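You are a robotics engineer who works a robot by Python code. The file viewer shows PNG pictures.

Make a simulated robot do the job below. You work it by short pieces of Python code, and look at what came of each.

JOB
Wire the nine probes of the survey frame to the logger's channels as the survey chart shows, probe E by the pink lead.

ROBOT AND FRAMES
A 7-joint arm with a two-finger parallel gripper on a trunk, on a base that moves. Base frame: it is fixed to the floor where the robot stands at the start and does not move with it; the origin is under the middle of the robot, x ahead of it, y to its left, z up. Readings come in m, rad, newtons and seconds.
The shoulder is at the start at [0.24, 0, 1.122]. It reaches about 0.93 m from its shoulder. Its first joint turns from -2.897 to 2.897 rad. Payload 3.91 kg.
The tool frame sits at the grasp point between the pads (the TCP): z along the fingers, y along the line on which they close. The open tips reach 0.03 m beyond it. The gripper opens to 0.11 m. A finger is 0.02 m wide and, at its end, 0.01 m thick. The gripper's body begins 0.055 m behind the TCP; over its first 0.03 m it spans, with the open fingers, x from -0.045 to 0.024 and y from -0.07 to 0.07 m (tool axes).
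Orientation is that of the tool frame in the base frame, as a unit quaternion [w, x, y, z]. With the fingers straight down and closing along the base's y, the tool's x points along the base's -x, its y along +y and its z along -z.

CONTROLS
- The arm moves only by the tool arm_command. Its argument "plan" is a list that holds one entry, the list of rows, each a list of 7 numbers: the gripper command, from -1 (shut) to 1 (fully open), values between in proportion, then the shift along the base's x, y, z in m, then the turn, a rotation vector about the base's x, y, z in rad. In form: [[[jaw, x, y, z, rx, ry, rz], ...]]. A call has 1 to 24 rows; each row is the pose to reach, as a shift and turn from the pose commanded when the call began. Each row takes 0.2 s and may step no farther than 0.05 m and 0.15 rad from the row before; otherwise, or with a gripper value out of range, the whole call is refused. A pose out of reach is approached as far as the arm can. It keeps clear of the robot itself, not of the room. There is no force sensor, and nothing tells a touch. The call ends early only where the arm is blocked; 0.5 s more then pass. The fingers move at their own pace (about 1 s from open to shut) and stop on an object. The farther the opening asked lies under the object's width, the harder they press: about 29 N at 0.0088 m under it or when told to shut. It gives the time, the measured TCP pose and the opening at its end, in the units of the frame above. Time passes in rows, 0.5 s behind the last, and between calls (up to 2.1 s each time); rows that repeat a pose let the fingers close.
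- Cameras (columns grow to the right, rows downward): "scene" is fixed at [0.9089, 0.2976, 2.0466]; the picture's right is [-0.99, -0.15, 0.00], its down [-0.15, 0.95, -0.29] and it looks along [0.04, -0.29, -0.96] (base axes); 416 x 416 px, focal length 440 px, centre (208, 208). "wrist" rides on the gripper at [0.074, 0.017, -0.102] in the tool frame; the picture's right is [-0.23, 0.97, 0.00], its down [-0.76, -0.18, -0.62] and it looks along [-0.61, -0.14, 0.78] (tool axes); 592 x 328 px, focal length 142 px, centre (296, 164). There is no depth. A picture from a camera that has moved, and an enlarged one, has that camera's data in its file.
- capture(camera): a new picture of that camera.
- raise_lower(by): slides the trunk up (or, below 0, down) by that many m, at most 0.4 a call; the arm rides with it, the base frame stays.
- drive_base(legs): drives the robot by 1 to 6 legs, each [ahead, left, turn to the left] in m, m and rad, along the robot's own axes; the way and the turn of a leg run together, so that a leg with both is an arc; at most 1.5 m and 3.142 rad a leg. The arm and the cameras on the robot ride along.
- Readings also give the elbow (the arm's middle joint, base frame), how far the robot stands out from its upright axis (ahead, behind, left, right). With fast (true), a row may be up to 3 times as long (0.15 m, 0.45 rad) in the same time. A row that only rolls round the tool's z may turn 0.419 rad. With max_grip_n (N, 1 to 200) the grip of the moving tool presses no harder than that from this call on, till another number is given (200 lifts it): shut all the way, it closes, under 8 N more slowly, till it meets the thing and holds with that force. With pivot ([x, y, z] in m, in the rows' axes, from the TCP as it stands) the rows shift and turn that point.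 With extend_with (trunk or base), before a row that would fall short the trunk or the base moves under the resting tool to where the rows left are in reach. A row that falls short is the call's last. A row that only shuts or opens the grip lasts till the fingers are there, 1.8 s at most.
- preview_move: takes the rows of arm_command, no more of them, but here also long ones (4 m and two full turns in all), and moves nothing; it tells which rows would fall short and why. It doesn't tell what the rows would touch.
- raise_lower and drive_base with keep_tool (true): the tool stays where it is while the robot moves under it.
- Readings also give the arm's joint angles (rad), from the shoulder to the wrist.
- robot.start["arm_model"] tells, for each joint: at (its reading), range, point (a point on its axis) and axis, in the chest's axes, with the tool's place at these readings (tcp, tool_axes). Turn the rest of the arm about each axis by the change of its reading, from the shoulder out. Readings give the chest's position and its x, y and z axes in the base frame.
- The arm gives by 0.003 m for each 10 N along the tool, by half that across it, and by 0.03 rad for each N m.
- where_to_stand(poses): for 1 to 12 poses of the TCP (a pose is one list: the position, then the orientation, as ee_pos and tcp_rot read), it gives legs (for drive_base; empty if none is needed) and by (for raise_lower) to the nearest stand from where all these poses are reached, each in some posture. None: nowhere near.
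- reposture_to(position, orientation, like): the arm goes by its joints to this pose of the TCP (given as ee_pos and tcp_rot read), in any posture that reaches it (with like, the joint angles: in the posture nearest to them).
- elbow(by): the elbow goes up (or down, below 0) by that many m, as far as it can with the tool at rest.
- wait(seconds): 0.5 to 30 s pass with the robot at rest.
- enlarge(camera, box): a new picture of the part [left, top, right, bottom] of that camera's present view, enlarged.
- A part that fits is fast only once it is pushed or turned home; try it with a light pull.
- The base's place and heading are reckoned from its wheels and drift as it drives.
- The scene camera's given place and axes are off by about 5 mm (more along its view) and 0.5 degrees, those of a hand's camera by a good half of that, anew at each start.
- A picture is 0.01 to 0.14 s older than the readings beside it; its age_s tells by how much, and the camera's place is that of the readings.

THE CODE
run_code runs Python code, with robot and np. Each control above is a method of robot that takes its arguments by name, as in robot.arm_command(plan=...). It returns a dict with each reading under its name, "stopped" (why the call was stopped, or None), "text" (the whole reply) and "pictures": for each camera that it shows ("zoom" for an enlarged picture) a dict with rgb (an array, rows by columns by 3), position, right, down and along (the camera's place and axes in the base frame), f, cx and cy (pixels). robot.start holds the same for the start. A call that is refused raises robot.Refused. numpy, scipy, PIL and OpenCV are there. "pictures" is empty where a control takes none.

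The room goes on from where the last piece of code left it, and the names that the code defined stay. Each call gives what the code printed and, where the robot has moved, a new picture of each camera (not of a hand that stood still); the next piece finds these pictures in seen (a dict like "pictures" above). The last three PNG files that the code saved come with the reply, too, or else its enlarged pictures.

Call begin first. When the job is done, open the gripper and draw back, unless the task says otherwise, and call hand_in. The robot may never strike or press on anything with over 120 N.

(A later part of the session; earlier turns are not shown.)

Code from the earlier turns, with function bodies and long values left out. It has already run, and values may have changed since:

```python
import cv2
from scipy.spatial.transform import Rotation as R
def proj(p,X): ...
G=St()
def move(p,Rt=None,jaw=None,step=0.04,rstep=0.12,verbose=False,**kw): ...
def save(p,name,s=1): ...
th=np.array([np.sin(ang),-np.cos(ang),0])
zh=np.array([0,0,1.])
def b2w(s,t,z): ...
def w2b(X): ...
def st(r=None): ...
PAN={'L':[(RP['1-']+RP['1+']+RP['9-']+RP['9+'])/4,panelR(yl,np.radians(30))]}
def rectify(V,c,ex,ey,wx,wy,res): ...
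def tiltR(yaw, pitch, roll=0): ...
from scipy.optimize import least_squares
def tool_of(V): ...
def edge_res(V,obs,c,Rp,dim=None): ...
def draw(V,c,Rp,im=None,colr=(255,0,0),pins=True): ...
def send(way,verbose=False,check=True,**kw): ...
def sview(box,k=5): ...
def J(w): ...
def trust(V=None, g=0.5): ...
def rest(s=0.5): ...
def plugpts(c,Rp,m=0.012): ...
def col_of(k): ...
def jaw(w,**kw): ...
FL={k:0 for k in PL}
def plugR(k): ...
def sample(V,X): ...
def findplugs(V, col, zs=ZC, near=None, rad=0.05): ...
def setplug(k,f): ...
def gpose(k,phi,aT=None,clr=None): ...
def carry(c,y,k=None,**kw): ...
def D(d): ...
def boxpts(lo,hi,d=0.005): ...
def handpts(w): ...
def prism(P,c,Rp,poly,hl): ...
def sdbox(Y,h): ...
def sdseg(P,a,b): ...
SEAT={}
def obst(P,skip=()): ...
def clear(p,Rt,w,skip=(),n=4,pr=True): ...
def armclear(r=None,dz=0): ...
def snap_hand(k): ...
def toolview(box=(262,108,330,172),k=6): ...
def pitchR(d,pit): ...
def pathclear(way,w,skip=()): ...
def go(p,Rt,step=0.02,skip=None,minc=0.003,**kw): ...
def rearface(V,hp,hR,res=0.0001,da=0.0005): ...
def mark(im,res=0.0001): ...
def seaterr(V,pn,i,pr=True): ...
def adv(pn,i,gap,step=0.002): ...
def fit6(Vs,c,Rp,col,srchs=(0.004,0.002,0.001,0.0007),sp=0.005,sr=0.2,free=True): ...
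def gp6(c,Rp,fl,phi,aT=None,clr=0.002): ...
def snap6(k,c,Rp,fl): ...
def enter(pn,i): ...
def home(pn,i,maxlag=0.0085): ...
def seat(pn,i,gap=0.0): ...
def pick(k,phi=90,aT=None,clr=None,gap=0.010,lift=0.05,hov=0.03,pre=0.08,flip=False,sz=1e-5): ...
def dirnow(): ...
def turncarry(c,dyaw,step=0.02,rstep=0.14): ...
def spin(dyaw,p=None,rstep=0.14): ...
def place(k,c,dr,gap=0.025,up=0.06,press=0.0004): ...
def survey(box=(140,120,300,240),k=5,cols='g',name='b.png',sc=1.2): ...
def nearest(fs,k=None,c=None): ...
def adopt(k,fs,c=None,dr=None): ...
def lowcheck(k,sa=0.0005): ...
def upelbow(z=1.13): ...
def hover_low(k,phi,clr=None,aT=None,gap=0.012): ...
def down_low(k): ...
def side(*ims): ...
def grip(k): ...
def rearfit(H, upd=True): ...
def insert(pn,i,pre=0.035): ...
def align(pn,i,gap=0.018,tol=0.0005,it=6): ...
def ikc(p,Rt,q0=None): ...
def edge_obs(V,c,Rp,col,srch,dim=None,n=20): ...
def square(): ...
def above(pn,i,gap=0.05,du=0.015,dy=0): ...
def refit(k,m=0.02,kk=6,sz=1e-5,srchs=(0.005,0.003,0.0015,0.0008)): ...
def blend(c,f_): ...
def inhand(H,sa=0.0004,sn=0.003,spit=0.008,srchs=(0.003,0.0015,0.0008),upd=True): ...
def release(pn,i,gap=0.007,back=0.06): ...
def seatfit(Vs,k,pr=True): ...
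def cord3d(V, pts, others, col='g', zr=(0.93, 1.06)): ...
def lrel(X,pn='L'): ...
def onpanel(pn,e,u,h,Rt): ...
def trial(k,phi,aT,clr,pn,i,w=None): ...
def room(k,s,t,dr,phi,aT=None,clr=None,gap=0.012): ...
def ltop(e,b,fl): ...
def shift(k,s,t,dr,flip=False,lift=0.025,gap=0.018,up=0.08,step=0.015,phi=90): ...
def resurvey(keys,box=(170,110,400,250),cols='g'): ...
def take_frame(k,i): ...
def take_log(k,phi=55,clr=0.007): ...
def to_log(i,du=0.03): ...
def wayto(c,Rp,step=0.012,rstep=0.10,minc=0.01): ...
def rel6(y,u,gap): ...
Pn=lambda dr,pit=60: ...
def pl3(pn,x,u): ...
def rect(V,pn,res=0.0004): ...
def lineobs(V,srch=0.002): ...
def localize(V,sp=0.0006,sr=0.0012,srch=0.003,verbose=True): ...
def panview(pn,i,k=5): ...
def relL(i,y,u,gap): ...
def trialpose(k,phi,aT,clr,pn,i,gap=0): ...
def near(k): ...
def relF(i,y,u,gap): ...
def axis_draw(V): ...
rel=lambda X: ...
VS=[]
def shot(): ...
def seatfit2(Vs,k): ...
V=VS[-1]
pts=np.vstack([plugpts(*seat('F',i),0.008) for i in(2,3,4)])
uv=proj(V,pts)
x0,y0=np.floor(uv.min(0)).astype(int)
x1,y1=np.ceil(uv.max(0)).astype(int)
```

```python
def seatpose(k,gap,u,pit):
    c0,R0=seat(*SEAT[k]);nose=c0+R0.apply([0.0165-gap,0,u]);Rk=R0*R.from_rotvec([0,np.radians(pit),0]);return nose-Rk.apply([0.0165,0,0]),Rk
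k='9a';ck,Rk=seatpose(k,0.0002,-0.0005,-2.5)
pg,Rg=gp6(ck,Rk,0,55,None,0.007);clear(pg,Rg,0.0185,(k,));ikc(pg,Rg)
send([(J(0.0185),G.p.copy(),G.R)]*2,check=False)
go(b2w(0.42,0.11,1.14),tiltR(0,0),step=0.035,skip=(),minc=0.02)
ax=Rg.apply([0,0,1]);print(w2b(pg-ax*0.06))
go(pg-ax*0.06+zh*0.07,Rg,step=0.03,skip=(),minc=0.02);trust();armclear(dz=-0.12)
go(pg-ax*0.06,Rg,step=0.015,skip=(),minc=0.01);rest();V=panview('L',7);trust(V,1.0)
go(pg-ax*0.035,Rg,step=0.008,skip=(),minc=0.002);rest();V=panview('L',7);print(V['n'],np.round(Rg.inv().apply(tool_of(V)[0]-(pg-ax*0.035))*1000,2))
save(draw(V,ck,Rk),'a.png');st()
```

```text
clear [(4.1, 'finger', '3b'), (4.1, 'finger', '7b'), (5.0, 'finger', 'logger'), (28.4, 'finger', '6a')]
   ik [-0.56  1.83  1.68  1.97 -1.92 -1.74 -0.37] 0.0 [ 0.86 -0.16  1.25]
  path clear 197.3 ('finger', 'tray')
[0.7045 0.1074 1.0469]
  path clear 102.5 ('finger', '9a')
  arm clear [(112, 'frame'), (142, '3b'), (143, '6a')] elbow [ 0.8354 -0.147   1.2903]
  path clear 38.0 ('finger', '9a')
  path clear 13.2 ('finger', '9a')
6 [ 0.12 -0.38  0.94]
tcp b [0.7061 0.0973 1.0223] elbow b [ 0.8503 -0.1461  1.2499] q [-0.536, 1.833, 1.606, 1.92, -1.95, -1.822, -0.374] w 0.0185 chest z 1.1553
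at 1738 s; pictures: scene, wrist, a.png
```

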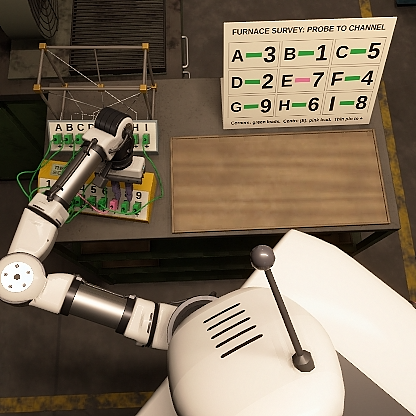

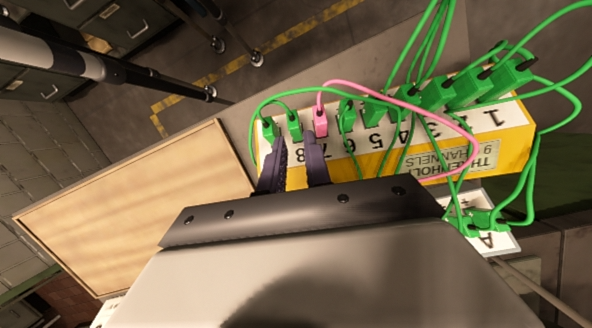

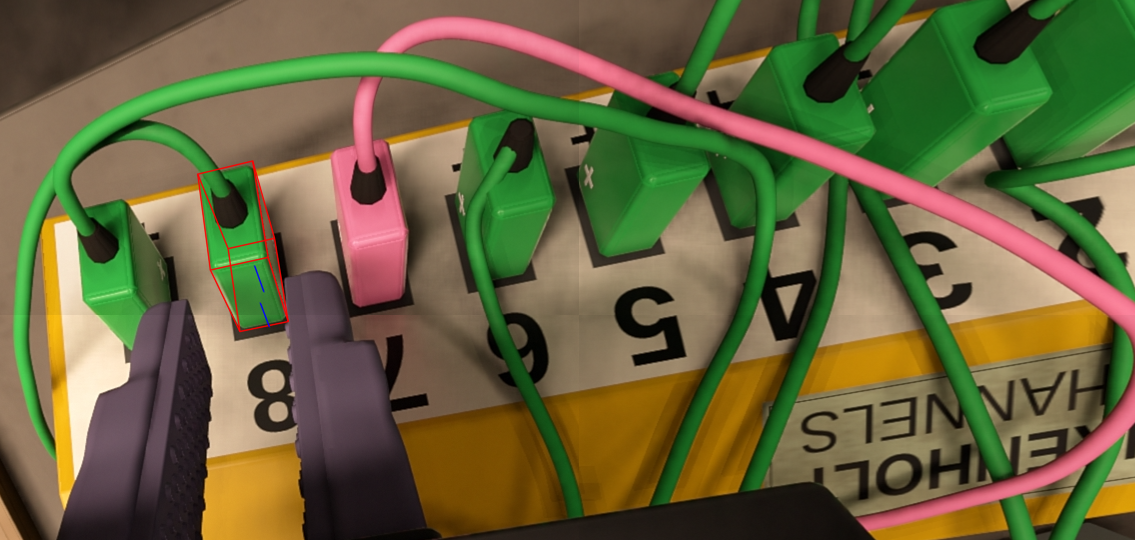

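```python
trust(V,0.8)
go(pg-ax*0.012,Rg,step=0.005,skip=(k,),minc=0.002);rest();V=panview('L',7);trust(V,0.7);print(V['n'],np.round(Rg.inv().apply(tool_of(V)[0]-(pg-ax*0.012))*1000,2))
go(pg,Rg,step=0.004,skip=(k,),minc=0.002);rest();V=panview('L',7);e=Rg.inv().apply(tool_of(V)[0]-pg)*1000;print(V['n'],np.round(e,2))
if abs(e[1])>0.6:
    trust(V,0.8);move(pg,Rg,step=0.002);rest();V=panview('L',7);e=Rg.inv().apply(tool_of(V)[0]-pg)*1000;print(V['n'],np.round(e,2))
if abs(e[1])<1.0:
    jaw(0);rest();print('width',G.last['width'])
    V=panview('L',7);p,Rt=tool_of(V);G.k=k;G.hp=Rt.inv().apply(ck-p);G.hR=Rt.inv()*Rk;print(G.hp);trust(V,1.0)
    seaterr(V,'L',7);save(draw(V,ck,Rk),'a.png')
```

```text
path clear 4.0 ('finger', '7b')
6 [ 0.33  0.15 -0.34]
  path clear 4.1 ('finger', '3b')
5 [-0.96 -1.27 -0.03]
5 [0.22 0.63 0.47]
width 0.0115
[0.0024 0.     0.0292]
  gap 0.18 tip y 0.00 u 0.14 rot [ 0.  -2.5 -0. ] true-cmd [0. 0. 0.] n 6
at 1744 s; pictures: scene, wrist, a.png
```

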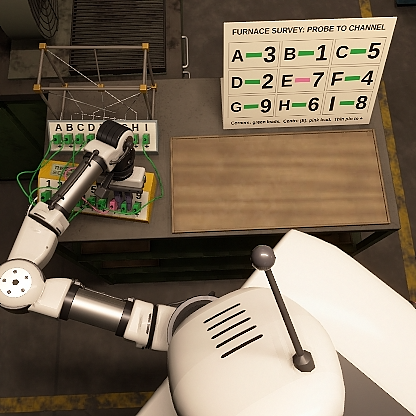

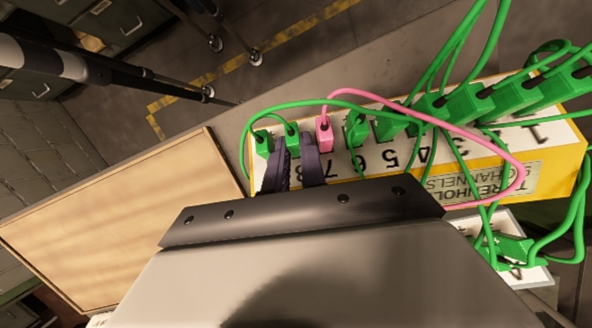

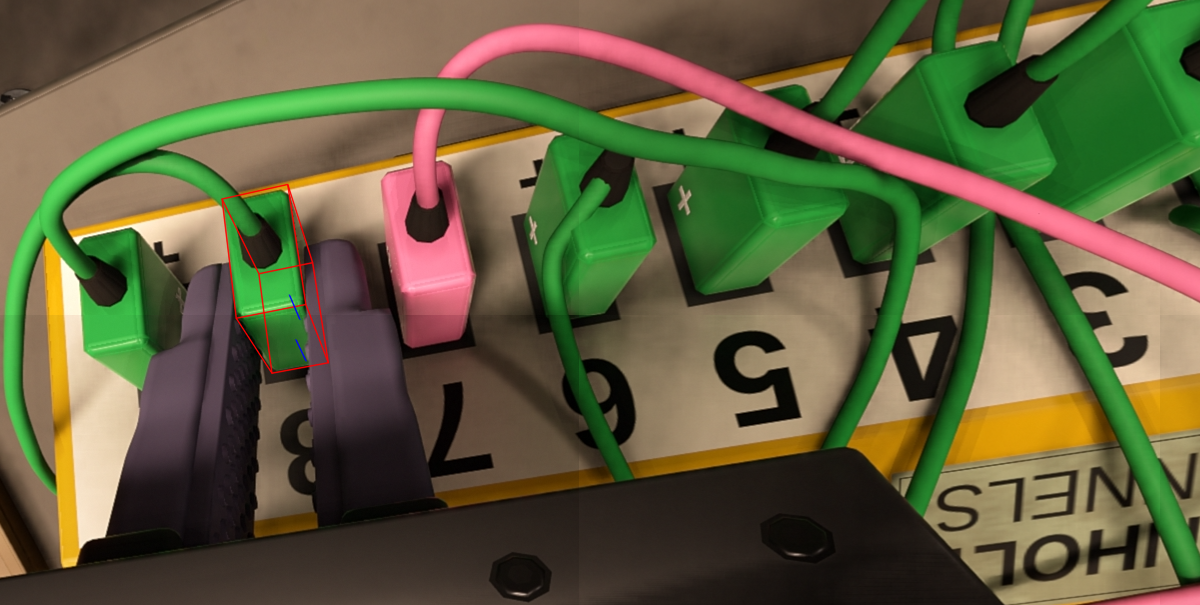

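```python
for g in(-0.001,-0.003,-0.0055,-0.001,0.002,-0.0045,-0.0003): adv('L',7,g)
H=toolview((262,108,325,175));im=inhand(H,sa=0.0004,spit=0.03,upd=False);save(im,'a.png',1.5)
```

```text
cmd -1.0  gap -0.03 tip y -0.06 u -0.11 rot [ 0.09 -0.03  0.09] true-cmd [-0.98 -0.17 -0.13] n 6
 cmd -3.0  gap -0.06 tip y -0.06 u -0.13 rot [ 0.    0.12 -0.09] true-cmd [-2.89  0.01 -0.03] n 6
 cmd -5.5  gap -0.19 tip y -0.06 u -0.16 rot [-0.01  0.23 -0.14] true-cmd [-5.21  0.06  0.02] n 6
 cmd -1.0  gap -0.21 tip y -0.08 u -0.16 rot [ 0.03  0.03 -0.12] true-cmd [-0.77  0.   -0.13] n 6
 cmd 2.0  gap -0.18 tip y -0.09 u -0.11 rot [-0.04 -0.32 -0.17] true-cmd [ 2.04  0.06 -0.38] n 6
 cmd -4.5  gap -0.23 tip y -0.08 u -0.20 rot [ 0.01  0.09 -0.1 ] true-cmd [-4.23 -0.01 -0.13] n 6
 cmd -0.3  gap -0.24 tip y -0.10 u -0.21 rot [ 0.04 -0.03 -0.09] true-cmd [-0.07 -0.04 -0.23] n 6
  in hand: a -0.07 up 0.17 pitch 0.60 deg, edge bias -0.15 33
at 1749 s; pictures: scene, wrist, a.png
```

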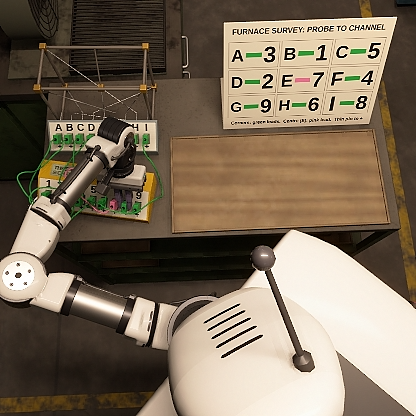

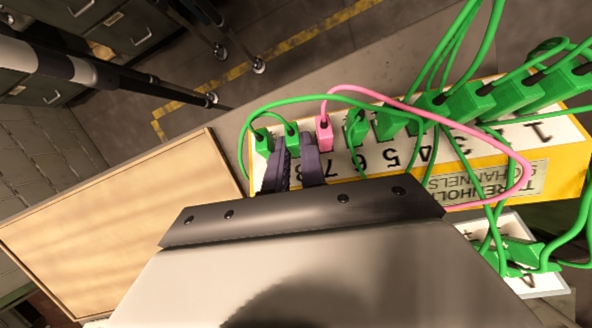

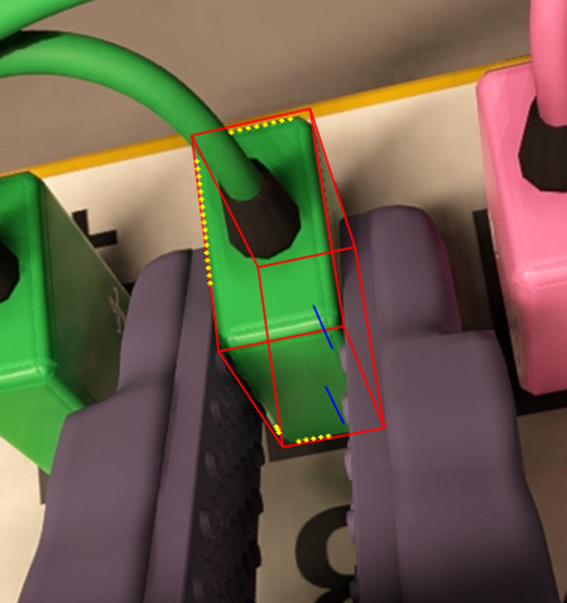

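```python
jaw(0.0125+0.005);rest()
d=-G.R.apply([0,0,1])+PAN['L'][1][:,2]*0.1;d/=np.linalg.norm(d)
go(G.p+d*0.035,G.R,step=0.007,skip=(k,),minc=0.001);rest();G.k=None
V=panview('L',7);seatfit2([V],'9a');save(V,'a.png')
go(G.p+zh*0.07+d*0.02,G.R,step=0.02,skip=());trust()
k='4a';ck,Rk=seatpose(k,0.0004,-0.0005,-1.8)
FL['4a']=0
pg,Rg=gp6(ck,Rk,0,34,None,0.005);clear(pg,Rg,0.0185,(k,));ikc(pg,Rg);ax=Rg.apply([0,0,1]);print(w2b(pg),w2b(pg-ax*0.06))
for b in(0.02,0.04,0.06,0.09): clear(pg-ax*b,Rg,0.0185,(k,),n=3)
pg2,Rg2=gp6(ck,Rk,0,30,None,0.005);clear(pg2,Rg2,0.0185,(k,))
```

```text
path clear 4.4 ('finger', '7b')
9a ('L', 7) gap -0.75 y 0.30 u -0.06 pitch -1.7 yaw 0.9 n 36 sd 0.87
  path clear 31.1 ('finger', '9a')
  clear [(3.8, 'finger', '8a'), (3.8, 'finger', '3a'), (5.3, 'finger', 'fpanel'), (17.5, 'body', 'frame')]
   ik [-0.32  1.73  1.67  1.31 -1.75 -1.56 -0.11] 0.0 [ 0.83 -0.08  1.21]
[0.8034 0.2748 0.9921] [0.8032 0.277  1.0521]
  clear [(4.1, 'finger', '8a'), (4.1, 'finger', '3a'), (10.0, 'body', 'frame')]
  clear [(9.9, 'body', 'frame'), (13.2, 'finger', '8a'), (13.2, 'finger', '3a')]
  clear [(10.9, 'body', 'frame'), (31.1, 'finger', '8a'), (31.1, 'finger', '3a')]
  clear [(33.7, 'body', 'frame'), (44.6, 'finger', 'frame'), (60.5, 'finger', '8a')]
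  clear [(2.1, 'finger', '3a'), (2.1, 'finger', '8a'), (5.3, 'finger', 'fpanel'), (22.2, 'body', 'frame')]
at 1754 s; pictures: scene, wrist, a.png
```

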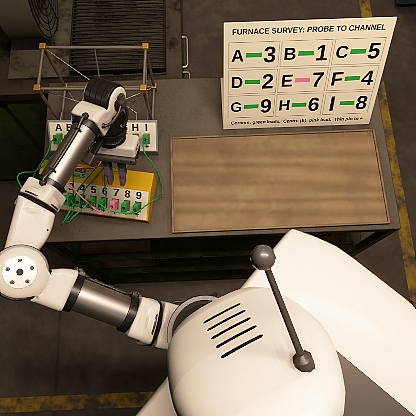

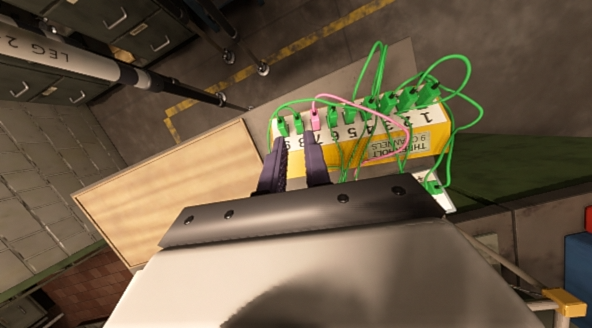

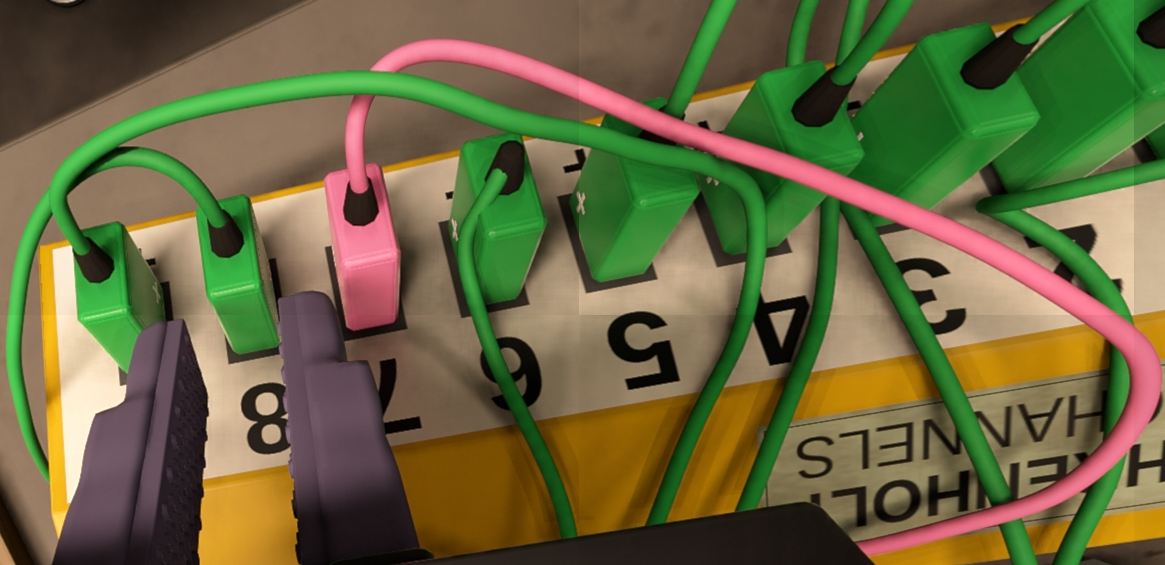

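```python
d=PAN['F'][1][:,2]*0.45-ax;d/=np.linalg.norm(d)
for b in(0.015,0.03,0.045,0.06,0.075): clear(pg+d*b,Rg,0.0175,(k,),n=3)
go(b2w(0.75,0.19,1.12),Rg,step=0.02,skip=(),minc=0.02)
go(pg+d*0.075+zh*0.02-th*0.015,Rg,step=0.015,skip=(),minc=0.012);trust()
go(pg+d*0.06,Rg,step=0.01,skip=(),minc=0.01);rest();V=panview('F',3);trust(V,0.9);print(V['n'])
go(pg+d*0.035,Rg,step=0.007,skip=(k,),minc=0.003);rest();V=panview('F',3);print(V['n'],np.round(Rg.inv().apply(tool_of(V)[0]-(pg+d*0.035))*1000,2))
save(draw(V,ck,Rk),'a.png');st()
```

```text
clear [(4.6, 'finger', '8a'), (4.6, 'finger', '3a'), (12.6, 'body', 'frame')]
  clear [(6.6, 'finger', '8a'), (6.6, 'finger', '3a'), (15.1, 'body', 'frame')]
  clear [(16.3, 'finger', '8a'), (16.3, 'finger', '3a'), (17.6, 'body', 'frame')]
  clear [(20.6, 'body', 'frame'), (30.1, 'finger', '3a'), (30.1, 'finger', '8a')]
  clear [(28.9, 'body', 'frame'), (44.5, 'finger', '3a'), (44.5, 'finger', '8a')]
  path clear 104.3 ('finger', '3b')
  path clear 53.3 ('body', 'frame')
  path clear 20.6 ('body', 'frame')
9
  path clear 9.0 ('finger', '8a')
10 [ 0.48 -0.16  0.14]
tcp b [0.8034 0.2693 1.0274] elbow b [ 0.829  -0.0845  1.2191] q [-0.346, 1.765, 1.614, 1.323, -1.772, -1.613, -0.106] w 0.0179 chest z 1.1541
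at 1760 s; pictures: scene, wrist, a.png
```

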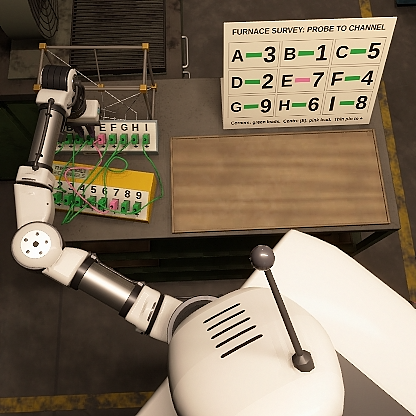

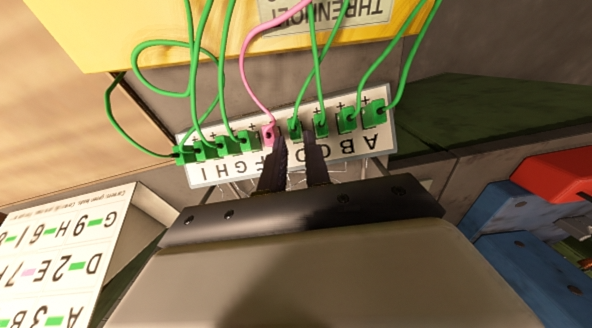

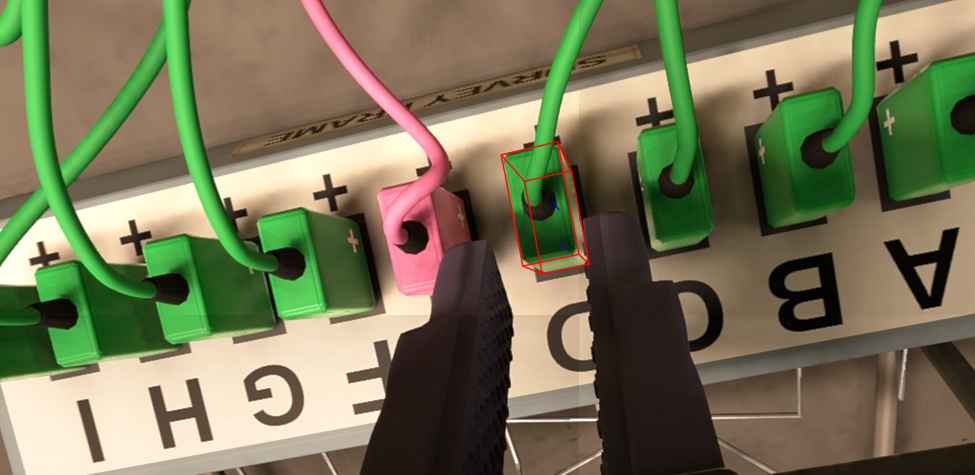

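```python
trust(V,0.6)
go(pg+d*0.012,Rg,step=0.005,skip=(k,),minc=0.002);rest();V=panview('F',3);trust(V,0.6);print(V['n'],np.round(Rg.inv().apply(tool_of(V)[0]-(pg+d*0.012))*1000,2))
go(pg,Rg,step=0.004,skip=(k,),minc=0.002);rest();V=panview('F',3);e=Rg.inv().apply(tool_of(V)[0]-pg)*1000;print(V['n'],np.round(e,2))
if abs(e[1])>0.6:
    trust(V,0.6);move(pg,Rg,step=0.002);rest();V=panview('F',3);e=Rg.inv().apply(tool_of(V)[0]-pg)*1000;print(V['n'],np.round(e,2))
if abs(e[1])<1.0 and V['n']>=5:
    jaw(0);rest();wd=G.last['width'];print('width',wd)
    V=panview('F',3);p,Rt=tool_of(V);G.k=k;G.hp=Rt.inv().apply(ck-p);G.hR=Rt.inv()*Rk;print(G.hp);trust(V,1.0)
    seaterr(V,'F',3)
    if abs(wd-0.012)<0.001 and V['n']>=5:
        for g in(-0.001,-0.003,-0.0055,-0.001,0.0018,-0.0045,-0.0005): V,_=adv('F',3,g)
    save(V,'a.png')
```

```text
path clear 4.4 ('finger', '3a')
9 [-0.19 -0.51 -0.66]
  path clear 3.9 ('finger', '3a')
9 [-0.13  0.23  0.25]
width 0.0121
[ 0.0042 -0.0001  0.0258]
  gap 0.39 tip y 0.00 u -0.04 rot [ 0.  -1.8 -0. ] true-cmd [0. 0. 0.] n 10
 cmd -1.0  gap 0.28 tip y -0.01 u -0.14 rot [-0.19 -0.34  0.04] true-cmd [-1.39  0.01 -0.44] n 10
 cmd -3.0  gap 0.22 tip y -0.01 u -0.18 rot [-0.25  0.11 -0.07] true-cmd [-3.18  0.13 -0.08] n 10
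 cmd -5.5  gap -0.42 tip y -0.03 u -0.14 rot [-0.28  0.33 -0.12] true-cmd [-4.98  0.17  0.15] n 10
 cmd -1.0  gap -0.48 tip y -0.03 u -0.13 rot [-0.23  0.21  0.03] true-cmd [-0.45  0.02  0.06] n 10
 cmd 1.8  gap -0.39 tip y -0.05 u -0.07 rot [-0.19 -0.16  0.1 ] true-cmd [ 2.14 -0.08 -0.21] n 10
 cmd -4.5  gap -0.35 tip y -0.07 u -0.10 rot [-0.28  0.14 -0.08] true-cmd [-4.11  0.08  0.02] n 10
 cmd -0.5  gap -0.37 tip y -0.08 u -0.08 rot [-0.23  0.01  0.08] true-cmd [-0.12 -0.07 -0.07] n 10
at 1770 s; pictures: scene, wrist, a.png
```

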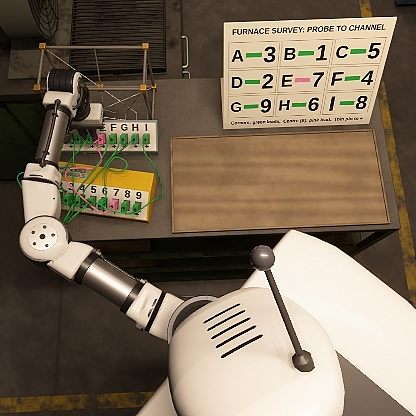

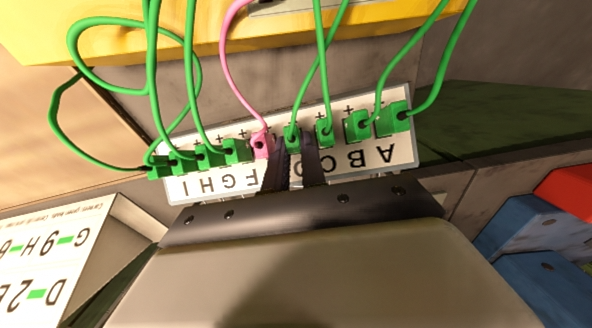

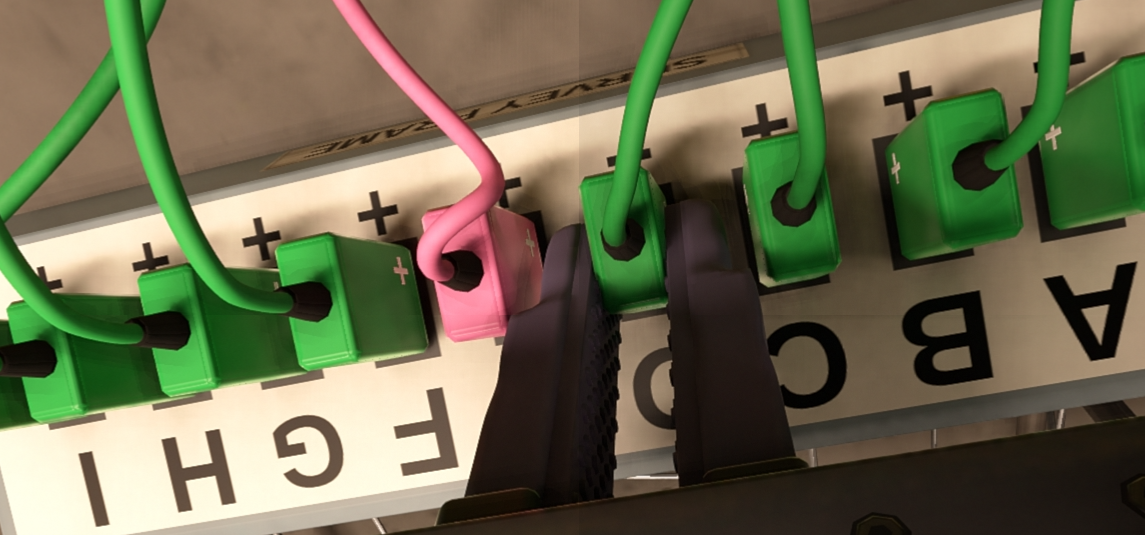

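```python
jaw(0.0125+0.005);rest()
go(G.p+d*0.035,G.R,step=0.007,skip=(k,),minc=0.001);go(G.p+d*0.035,G.R,step=0.012,skip=(k,),minc=0.004);G.k=None;rest();trust()
VS=[];V=shot()
go(b2w(0.80,0.235,1.10),tiltR(0,0),step=0.015,skip=(),minc=0.012)
for s_,t_,z_ in[(0.87,0.235,1.09),(0.76,0.24,1.085),(0.68,0.24,1.075),(0.60,0.24,1.05)]:
    go(b2w(s_,t_,z_),tiltR(0,0),step=0.02,skip=(),minc=0.015);rest();trust();V=shot()
VF=[V for V in VS if V['n']>=6]
for k_,(pn,i) in sorted(SEAT.items(),key=lambda a:a[1]):
    if pn=='F': seatfit(VF,k_);seatfit2(VF,k_)
save(VS[1],'a.png');save(VS[-1],'b.png')
```

```text
path clear 4.8 ('finger', '8a')
  path clear 13.0 ('body', 'frame')
localize n 9 0 rms 0.17 corr [-0.2  0.1  0.8  0.4  0.2 -0.4]
  path clear 33.4 ('body', 'frame')
  path clear 67.4 ('body', 'frame')
localize n 20 1 rms 0.12 corr [-0.4 -0.2  0.4 -1.6 -0.  -0.1]
  path clear 59.1 ('body', 'frame')
localize n 11 0 rms 0.13 corr [-1.1 -0.2  0.1 -0.2  0.8  1.5]
  path clear 42.5 ('body', 'frame')
localize n 12 0 rms 0.14 corr [-0.1  0.   0.2 -1.1  0.6  0.8]
  path clear 35.0 ('body', 'frame')
localize n 14 0 rms 0.19 corr [-0.7 -0.  -0.3 -1.4 -0.5  0.7]
1a ('F', 0) gap -0.17 [-0.17  0.04 -0.08] n 89 sd 0.26
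1a ('F', 0) gap 0.00 y -0.49 u 0.01 pitch -0.5 yaw -0.9 n 101 sd 0.25
2a ('F', 1) gap -0.32 [-0.03  0.31 -0.09] n 89 sd 0.22
2a ('F', 1) gap 0.15 y -0.42 u 0.56 pitch -0.9 yaw -0.7 n 95 sd 0.37
8a ('F', 2) gap -0.22 [-0.18  0.31 -0.13] n 76 sd 0.35
8a ('F', 2) gap 0.26 y -0.58 u 0.40 pitch -0.6 yaw -0.9 n 90 sd 0.34
4a ('F', 3) gap -0.11 [ 0.07  0.31 -0.14] n 98 sd 0.14
4a ('F', 3) gap -0.13 y 0.18 u 0.09 pitch 0.3 yaw 0.3 n 102 sd 0.15
3a ('F', 4) gap -0.07 [-0.27  0.09 -0.12] n 84 sd 0.16
3a ('F', 4) gap 0.26 y -0.63 u 0.33 pitch -0.8 yaw -0.7 n 89 sd 0.21
5b ('F', 5) gap -0.25 [-0.18  0.15 -0.1 ] n 119 sd 0.14
5b ('F', 5) gap 0.42 y 0.51 u 0.16 pitch -0.6 yaw 1.6 n 118 sd 0.19
7a ('F', 6) gap 0.13 [-0.11  0.05 -0.11] n 120 sd 0.12
7a ('F', 6) gap 0.08 y -0.09 u 0.17 pitch -0.4 yaw 0.1 n 120 sd 0.13
6b ('F', 7) gap -0.07 [-0.1  0.4 -0.1] n 101 sd 0.12
6b ('F', 7) gap -0.07 y -0.13 u 0.71 pitch -0.8 yaw -0.1 n 109 sd 0.12
9b ('F', 8) gap 0.28 [-0.04  0.09  0.04] n 105 sd 0.13
9b ('F', 8) gap 0.21 y 0.03 u 0.54 pitch -1.1 yaw 0.2 n 107 sd 0.16
at 1784 s; pictures: scene, wrist, a.png, b.png
```

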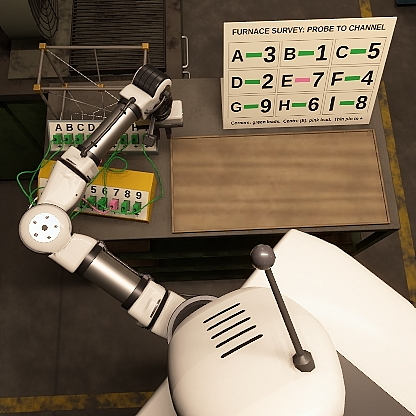

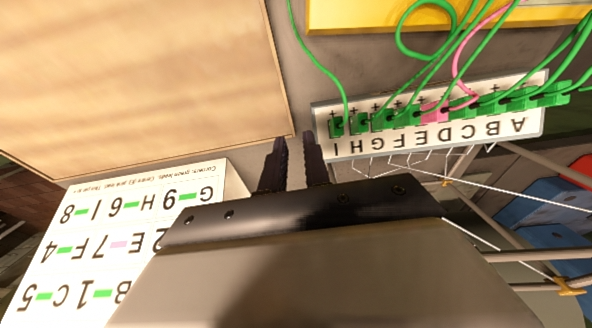

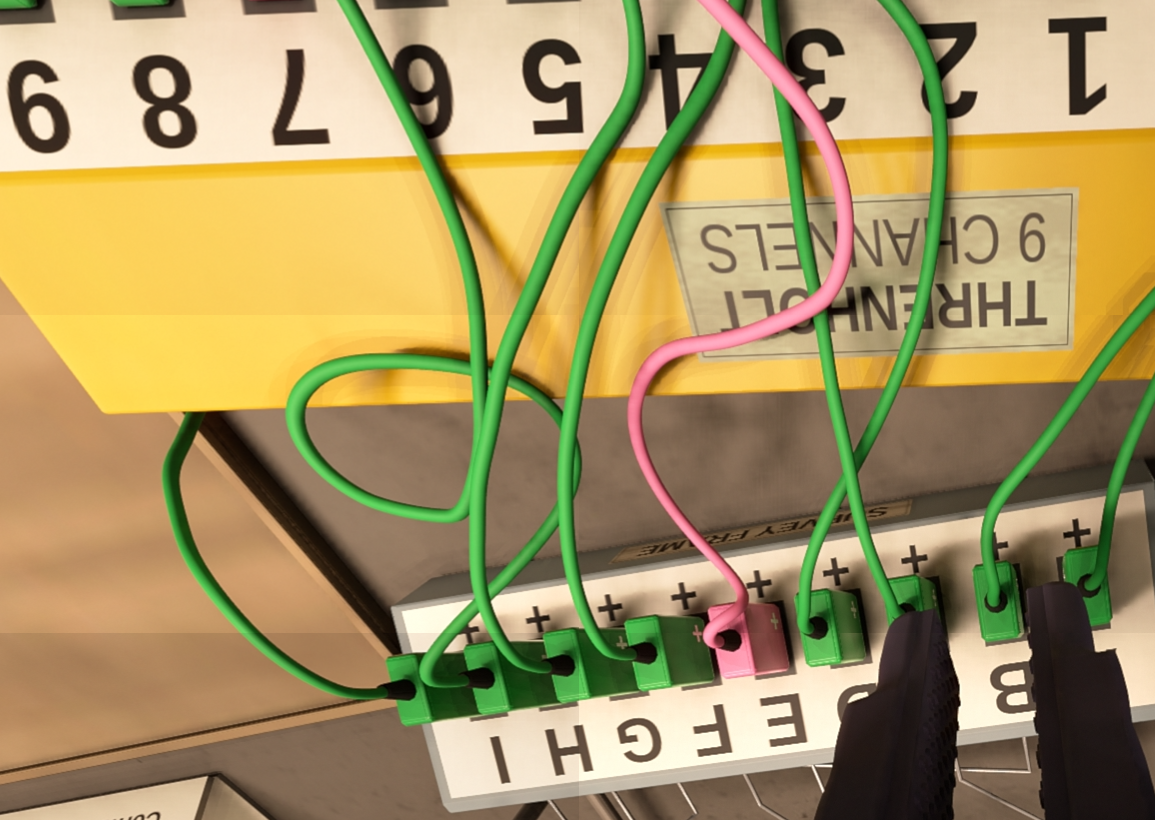

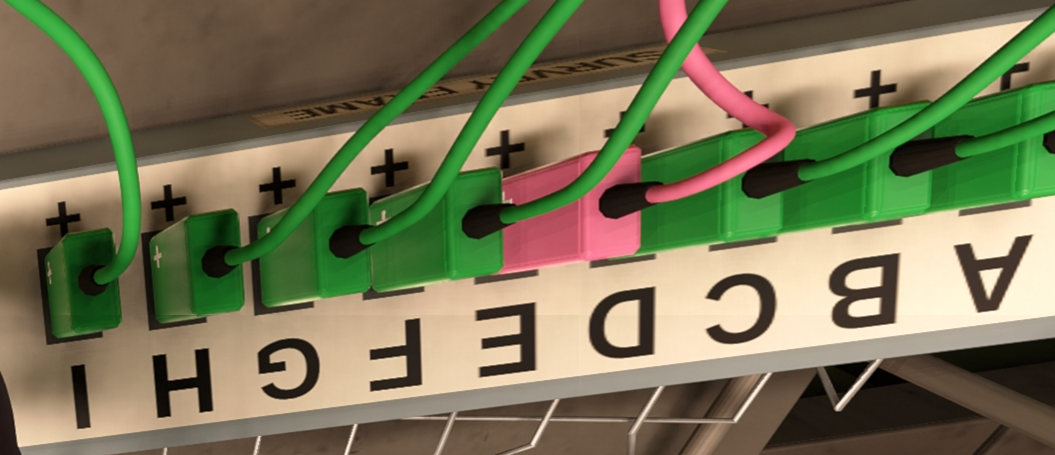

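```python
VS=[]
go(b2w(0.59,0.20,1.08),tiltR(0,0),step=0.02,skip=(),minc=0.015)
for s_,t_,z_ in[(0.58,0.10,1.06),(0.68,0.13,1.11),(0.80,0.15,1.13),(0.90,0.17,1.13)]:
    go(b2w(s_,t_,z_),tiltR(0,0),step=0.02,skip=(),minc=0.03);rest();trust();V=shot()
VL=[V for V in VS if V['n']>=6]
for k_,(pn,i) in sorted(SEAT.items(),key=lambda a:a[1]):
    if pn=='L': seatfit(VL,k_);seatfit2(VL,k_)
save(VS[0],'a.png');save(VS[-1],'b.png');st()
```

```text
path clear 48.8 ('body', 'frame')
  path clear 69.0 ('finger', 'logger')
localize n 14 3 rms 0.08 corr [ 0.3 -0.9  0.8  0.   0.5  0. ]
  path clear 67.5 ('finger', 'logger')
localize n 21 2 rms 0.09 corr [-0.2 -0.3  0.8 -0.  -0.2  0.6]
  path clear 106.3 ('finger', '9a')
localize n 16 3 rms 0.08 corr [-0.1  0.1  0.5 -1.2 -0.3  0.5]
  path clear 120.5 ('finger', '1b')
localize n 19 3 rms 0.09 corr [-0.9 -1.   0.7 -0.5  0.3  1.6]
2b ('L', 0) gap 0.04 [-0.26  0.01  0.07] n 102 sd 0.20
2b ('L', 0) gap 0.45 y -0.86 u 0.33 pitch -0.4 yaw -1.5 n 99 sd 0.18
4b ('L', 1) gap 0.30 [-0.24  0.02  0.07] n 114 sd 0.15
4b ('L', 1) gap 0.48 y -0.56 u 0.36 pitch -0.8 yaw -0.8 n 115 sd 0.18
1b ('L', 2) gap 0.66 [-0.18  0.33  0.1 ] n 90 sd 0.15
1b ('L', 2) gap 0.77 y -0.43 u 0.42 pitch -0.1 yaw -0.6 n 92 sd 0.18
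5a ('L', 3) gap -0.35 [ 0.11 -0.13  0.12] n 123 sd 0.15
5a ('L', 3) gap -0.38 y 0.06 u -0.32 pitch 0.7 yaw -0.2 n 122 sd 0.14
8b ('L', 4) gap -0.42 [-0.09  0.08  0.14] n 137 sd 0.15
8b ('L', 4) gap -0.51 y -0.02 u 0.01 pitch 0.3 yaw 0.2 n 137 sd 0.16
6a ('L', 5) gap -0.11 [-0.08 -0.04  0.11] n 132 sd 0.15
6a ('L', 5) gap -0.11 y -0.16 u -0.01 pitch -0.2 yaw -0.4 n 132 sd 0.15
3b ('L', 6) gap 0.36 [-0.22  0.02  0.04] n 150 sd 0.08
3b ('L', 6) gap 0.37 y -0.16 u 0.05 pitch -0.1 yaw 0.1 n 151 sd 0.08
9a ('L', 7) gap 0.02 [-0.01  0.2   0.16] n 166 sd 0.11
9a ('L', 7) gap -0.08 y 0.10 u 0.06 pitch 0.6 yaw 0.3 n 163 sd 0.11
7b ('L', 8) gap -0.06 [-0.04 -0.38  0.15] n 164 sd 0.12
7b ('L', 8) gap -0.03 y 0.04 u -0.28 pitch -0.4 yaw 0.3 n 166 sd 0.12
tcp b [0.8997 0.1691 1.1304] elbow b [ 0.8616 -0.1806  1.2461] q [-0.634, 1.808, 1.381, 1.388, -1.772, -1.796, 0.0] w 0.0171 chest z 1.1569
at 1793 s; pictures: scene, wrist, a.png, b.png
```

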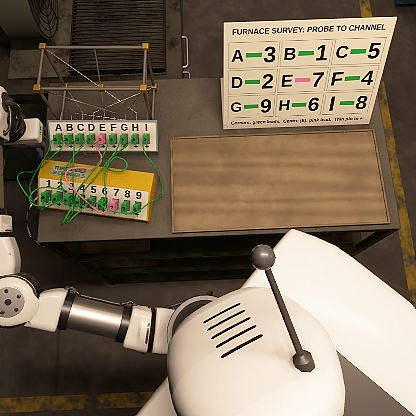

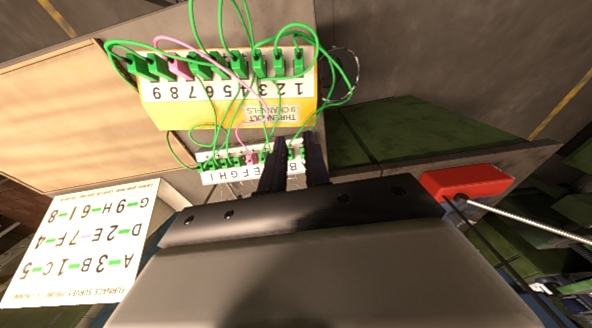

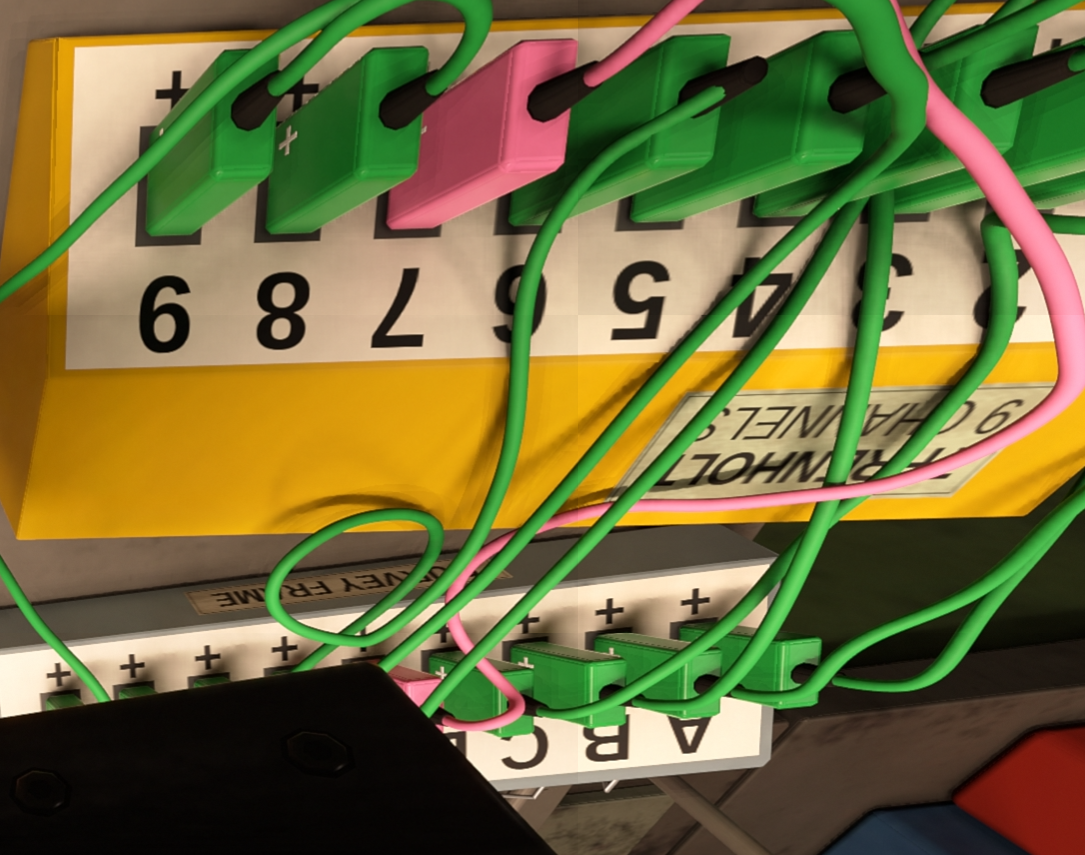

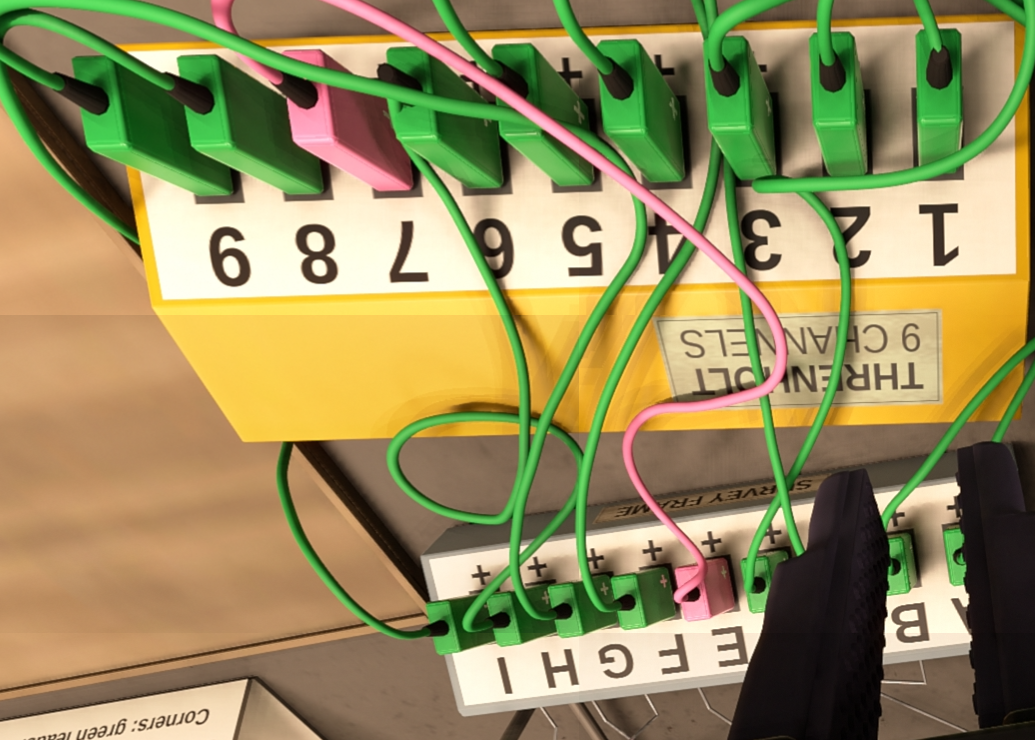

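```python
go(b2w(0.99,0.19,1.12),tiltR(-25,0),step=0.02,skip=(),minc=0.03);rest();trust();V=shot();save(V,'b.png')
rows=[]
for V in VS[1:]:
    ims=[]
    for i in range(6):
        c,R_=seat('L',i);im=rectify(V,c+R_.apply([-0.0165,0,0]),R_.apply([0,-1,0]),R_.apply([0,0,1]),0.022,0.032,0.00012).copy();h,w=im.shape[:2]
        cv2.rectangle(im,(int(round(w/2-0.00635/0.00012)),int(round(h/2-0.0125/0.00012))),(int(round(w/2+0.00635/0.00012)),int(round(h/2+0.0125/0.00012))),(255,0,0),1)
        ims.append(im)
    rows.append(np.hstack(ims));print(np.round(R_.inv().apply(np.array(V['position'])-seat('L',2)[0]),3))
save(np.vstack(rows),'a.png')
```

```text
path clear 117.5 ('finger', 'logger')
localize n 16 3 rms 0.21 corr [-1.5 -0.3  0.3 -0.9  0.2  0.8]
[-0.217 -0.166  0.111]
[-0.235 -0.045  0.119]
[-0.236  0.054  0.118]
[-0.223  0.179  0.123]
at 1795 s; pictures: scene, wrist, b.png, a.png
```

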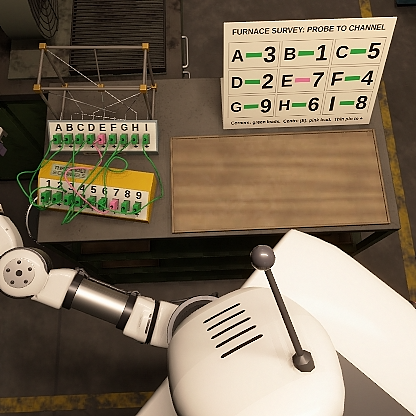

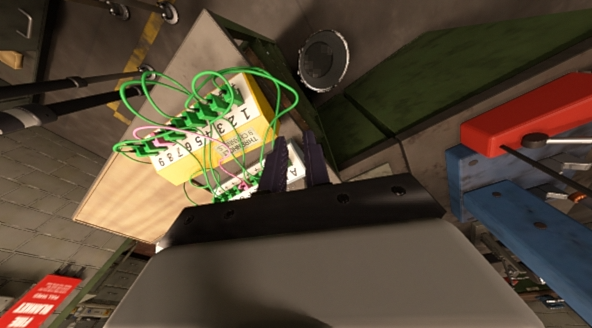

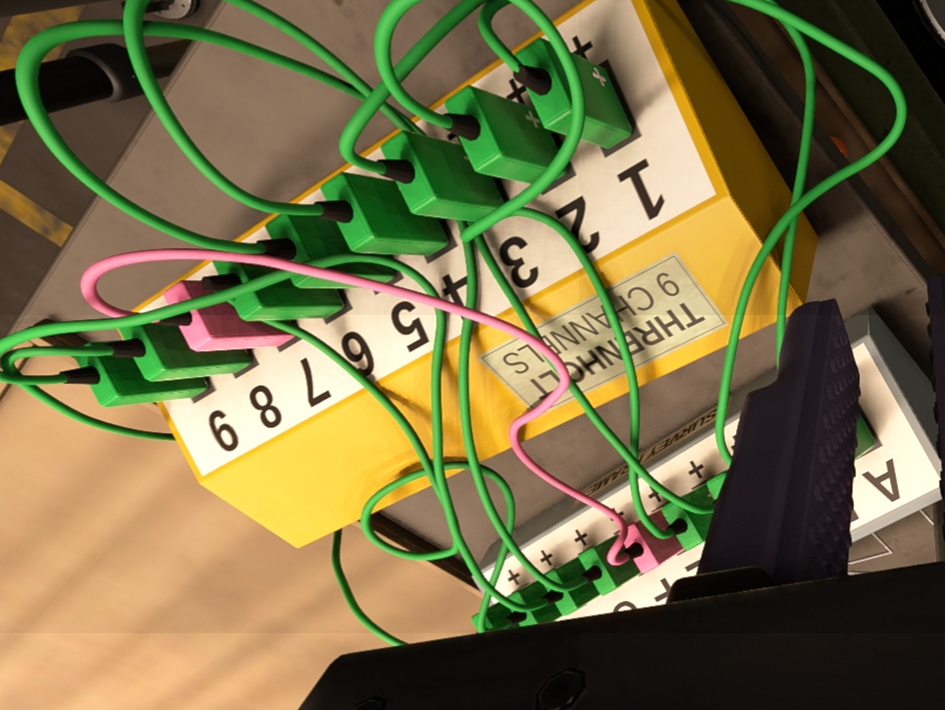

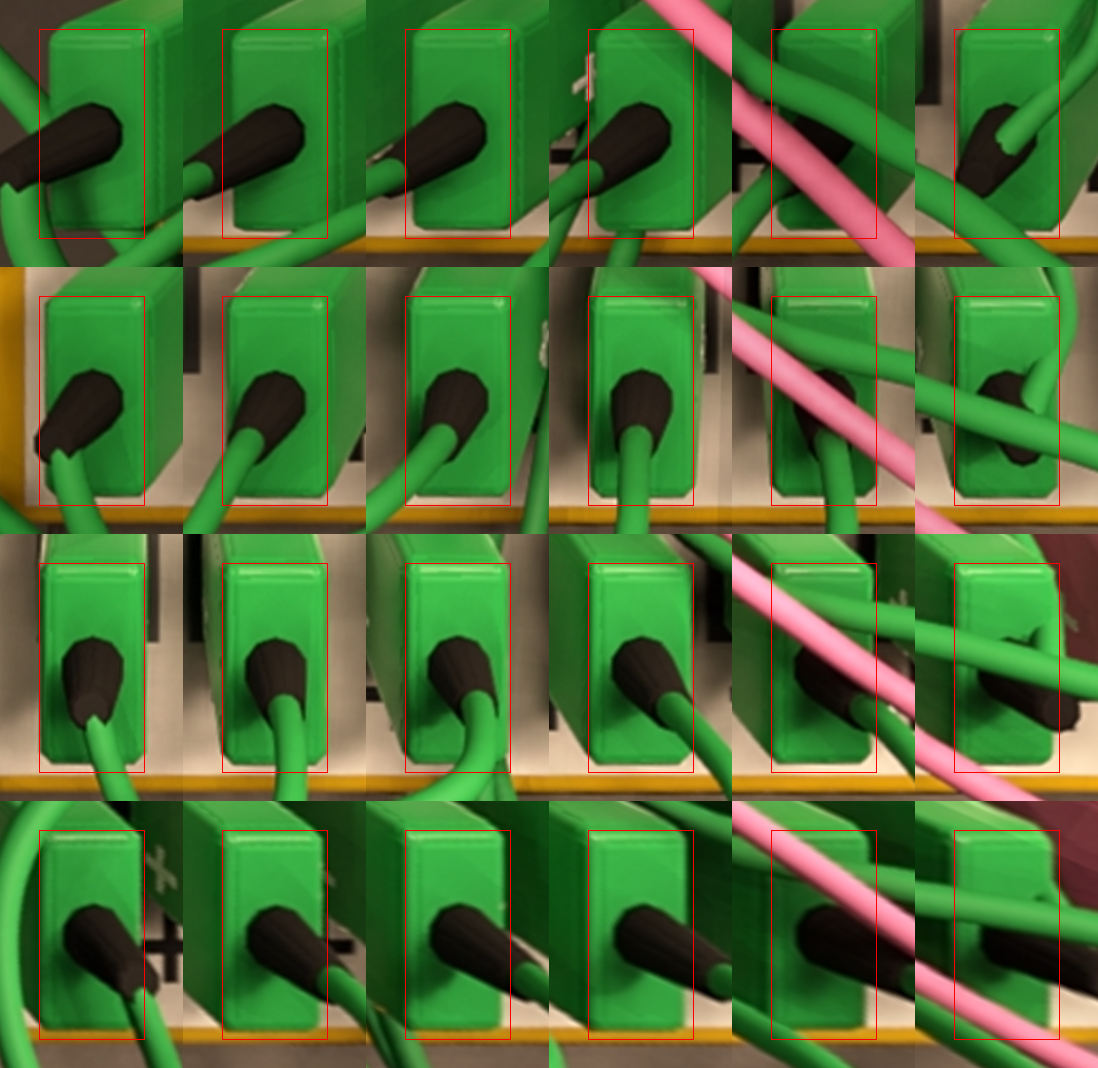

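```python
go(b2w(0.90,0.14,1.16),tiltR(0,0),step=0.03,skip=(),minc=0.03)
go(b2w(0.62,0.12,1.16),tiltR(0,0),step=0.035,skip=(),minc=0.03)
go(b2w(0.40,0.10,1.15),tiltR(0,0),step=0.035,skip=(),minc=0.03)
go(b2w(0.18,0.07,1.15),tiltR(0,0),step=0.035,skip=(),minc=0.03)
send([(1.0,G.p.copy(),G.R)]*2,check=False);rest(5);st();armclear()
save(sview((5,105,185,255),6),'a.png',1.1)
s0=robot.start['pictures']['scene']['rgb'];s1=robot.capture(camera='scene')['pictures']['scene']['rgb']
save(np.hstack([s0,s1]),'b.png',1.5)
```

```text
path clear 125.1 ('finger', 'logger')
  path clear 140.4 ('finger', '4b')
  path clear 155.8 ('finger', 'logger')
  path clear 207.3 ('finger', 'tray')
tcp b [0.1786 0.0726 1.1513] elbow b [0.5358 0.0721 1.2997] q [0.66, 1.957, 1.372, 1.74, -1.986, -1.689, -1.662] w 0.1099 chest z 1.1558
  arm clear [(276, 'frame'), (289, '7b'), (292, 'logger')] elbow [0.5358 0.0721 1.2997]
at 1809 s; pictures: scene, wrist, a.png, b.png
```

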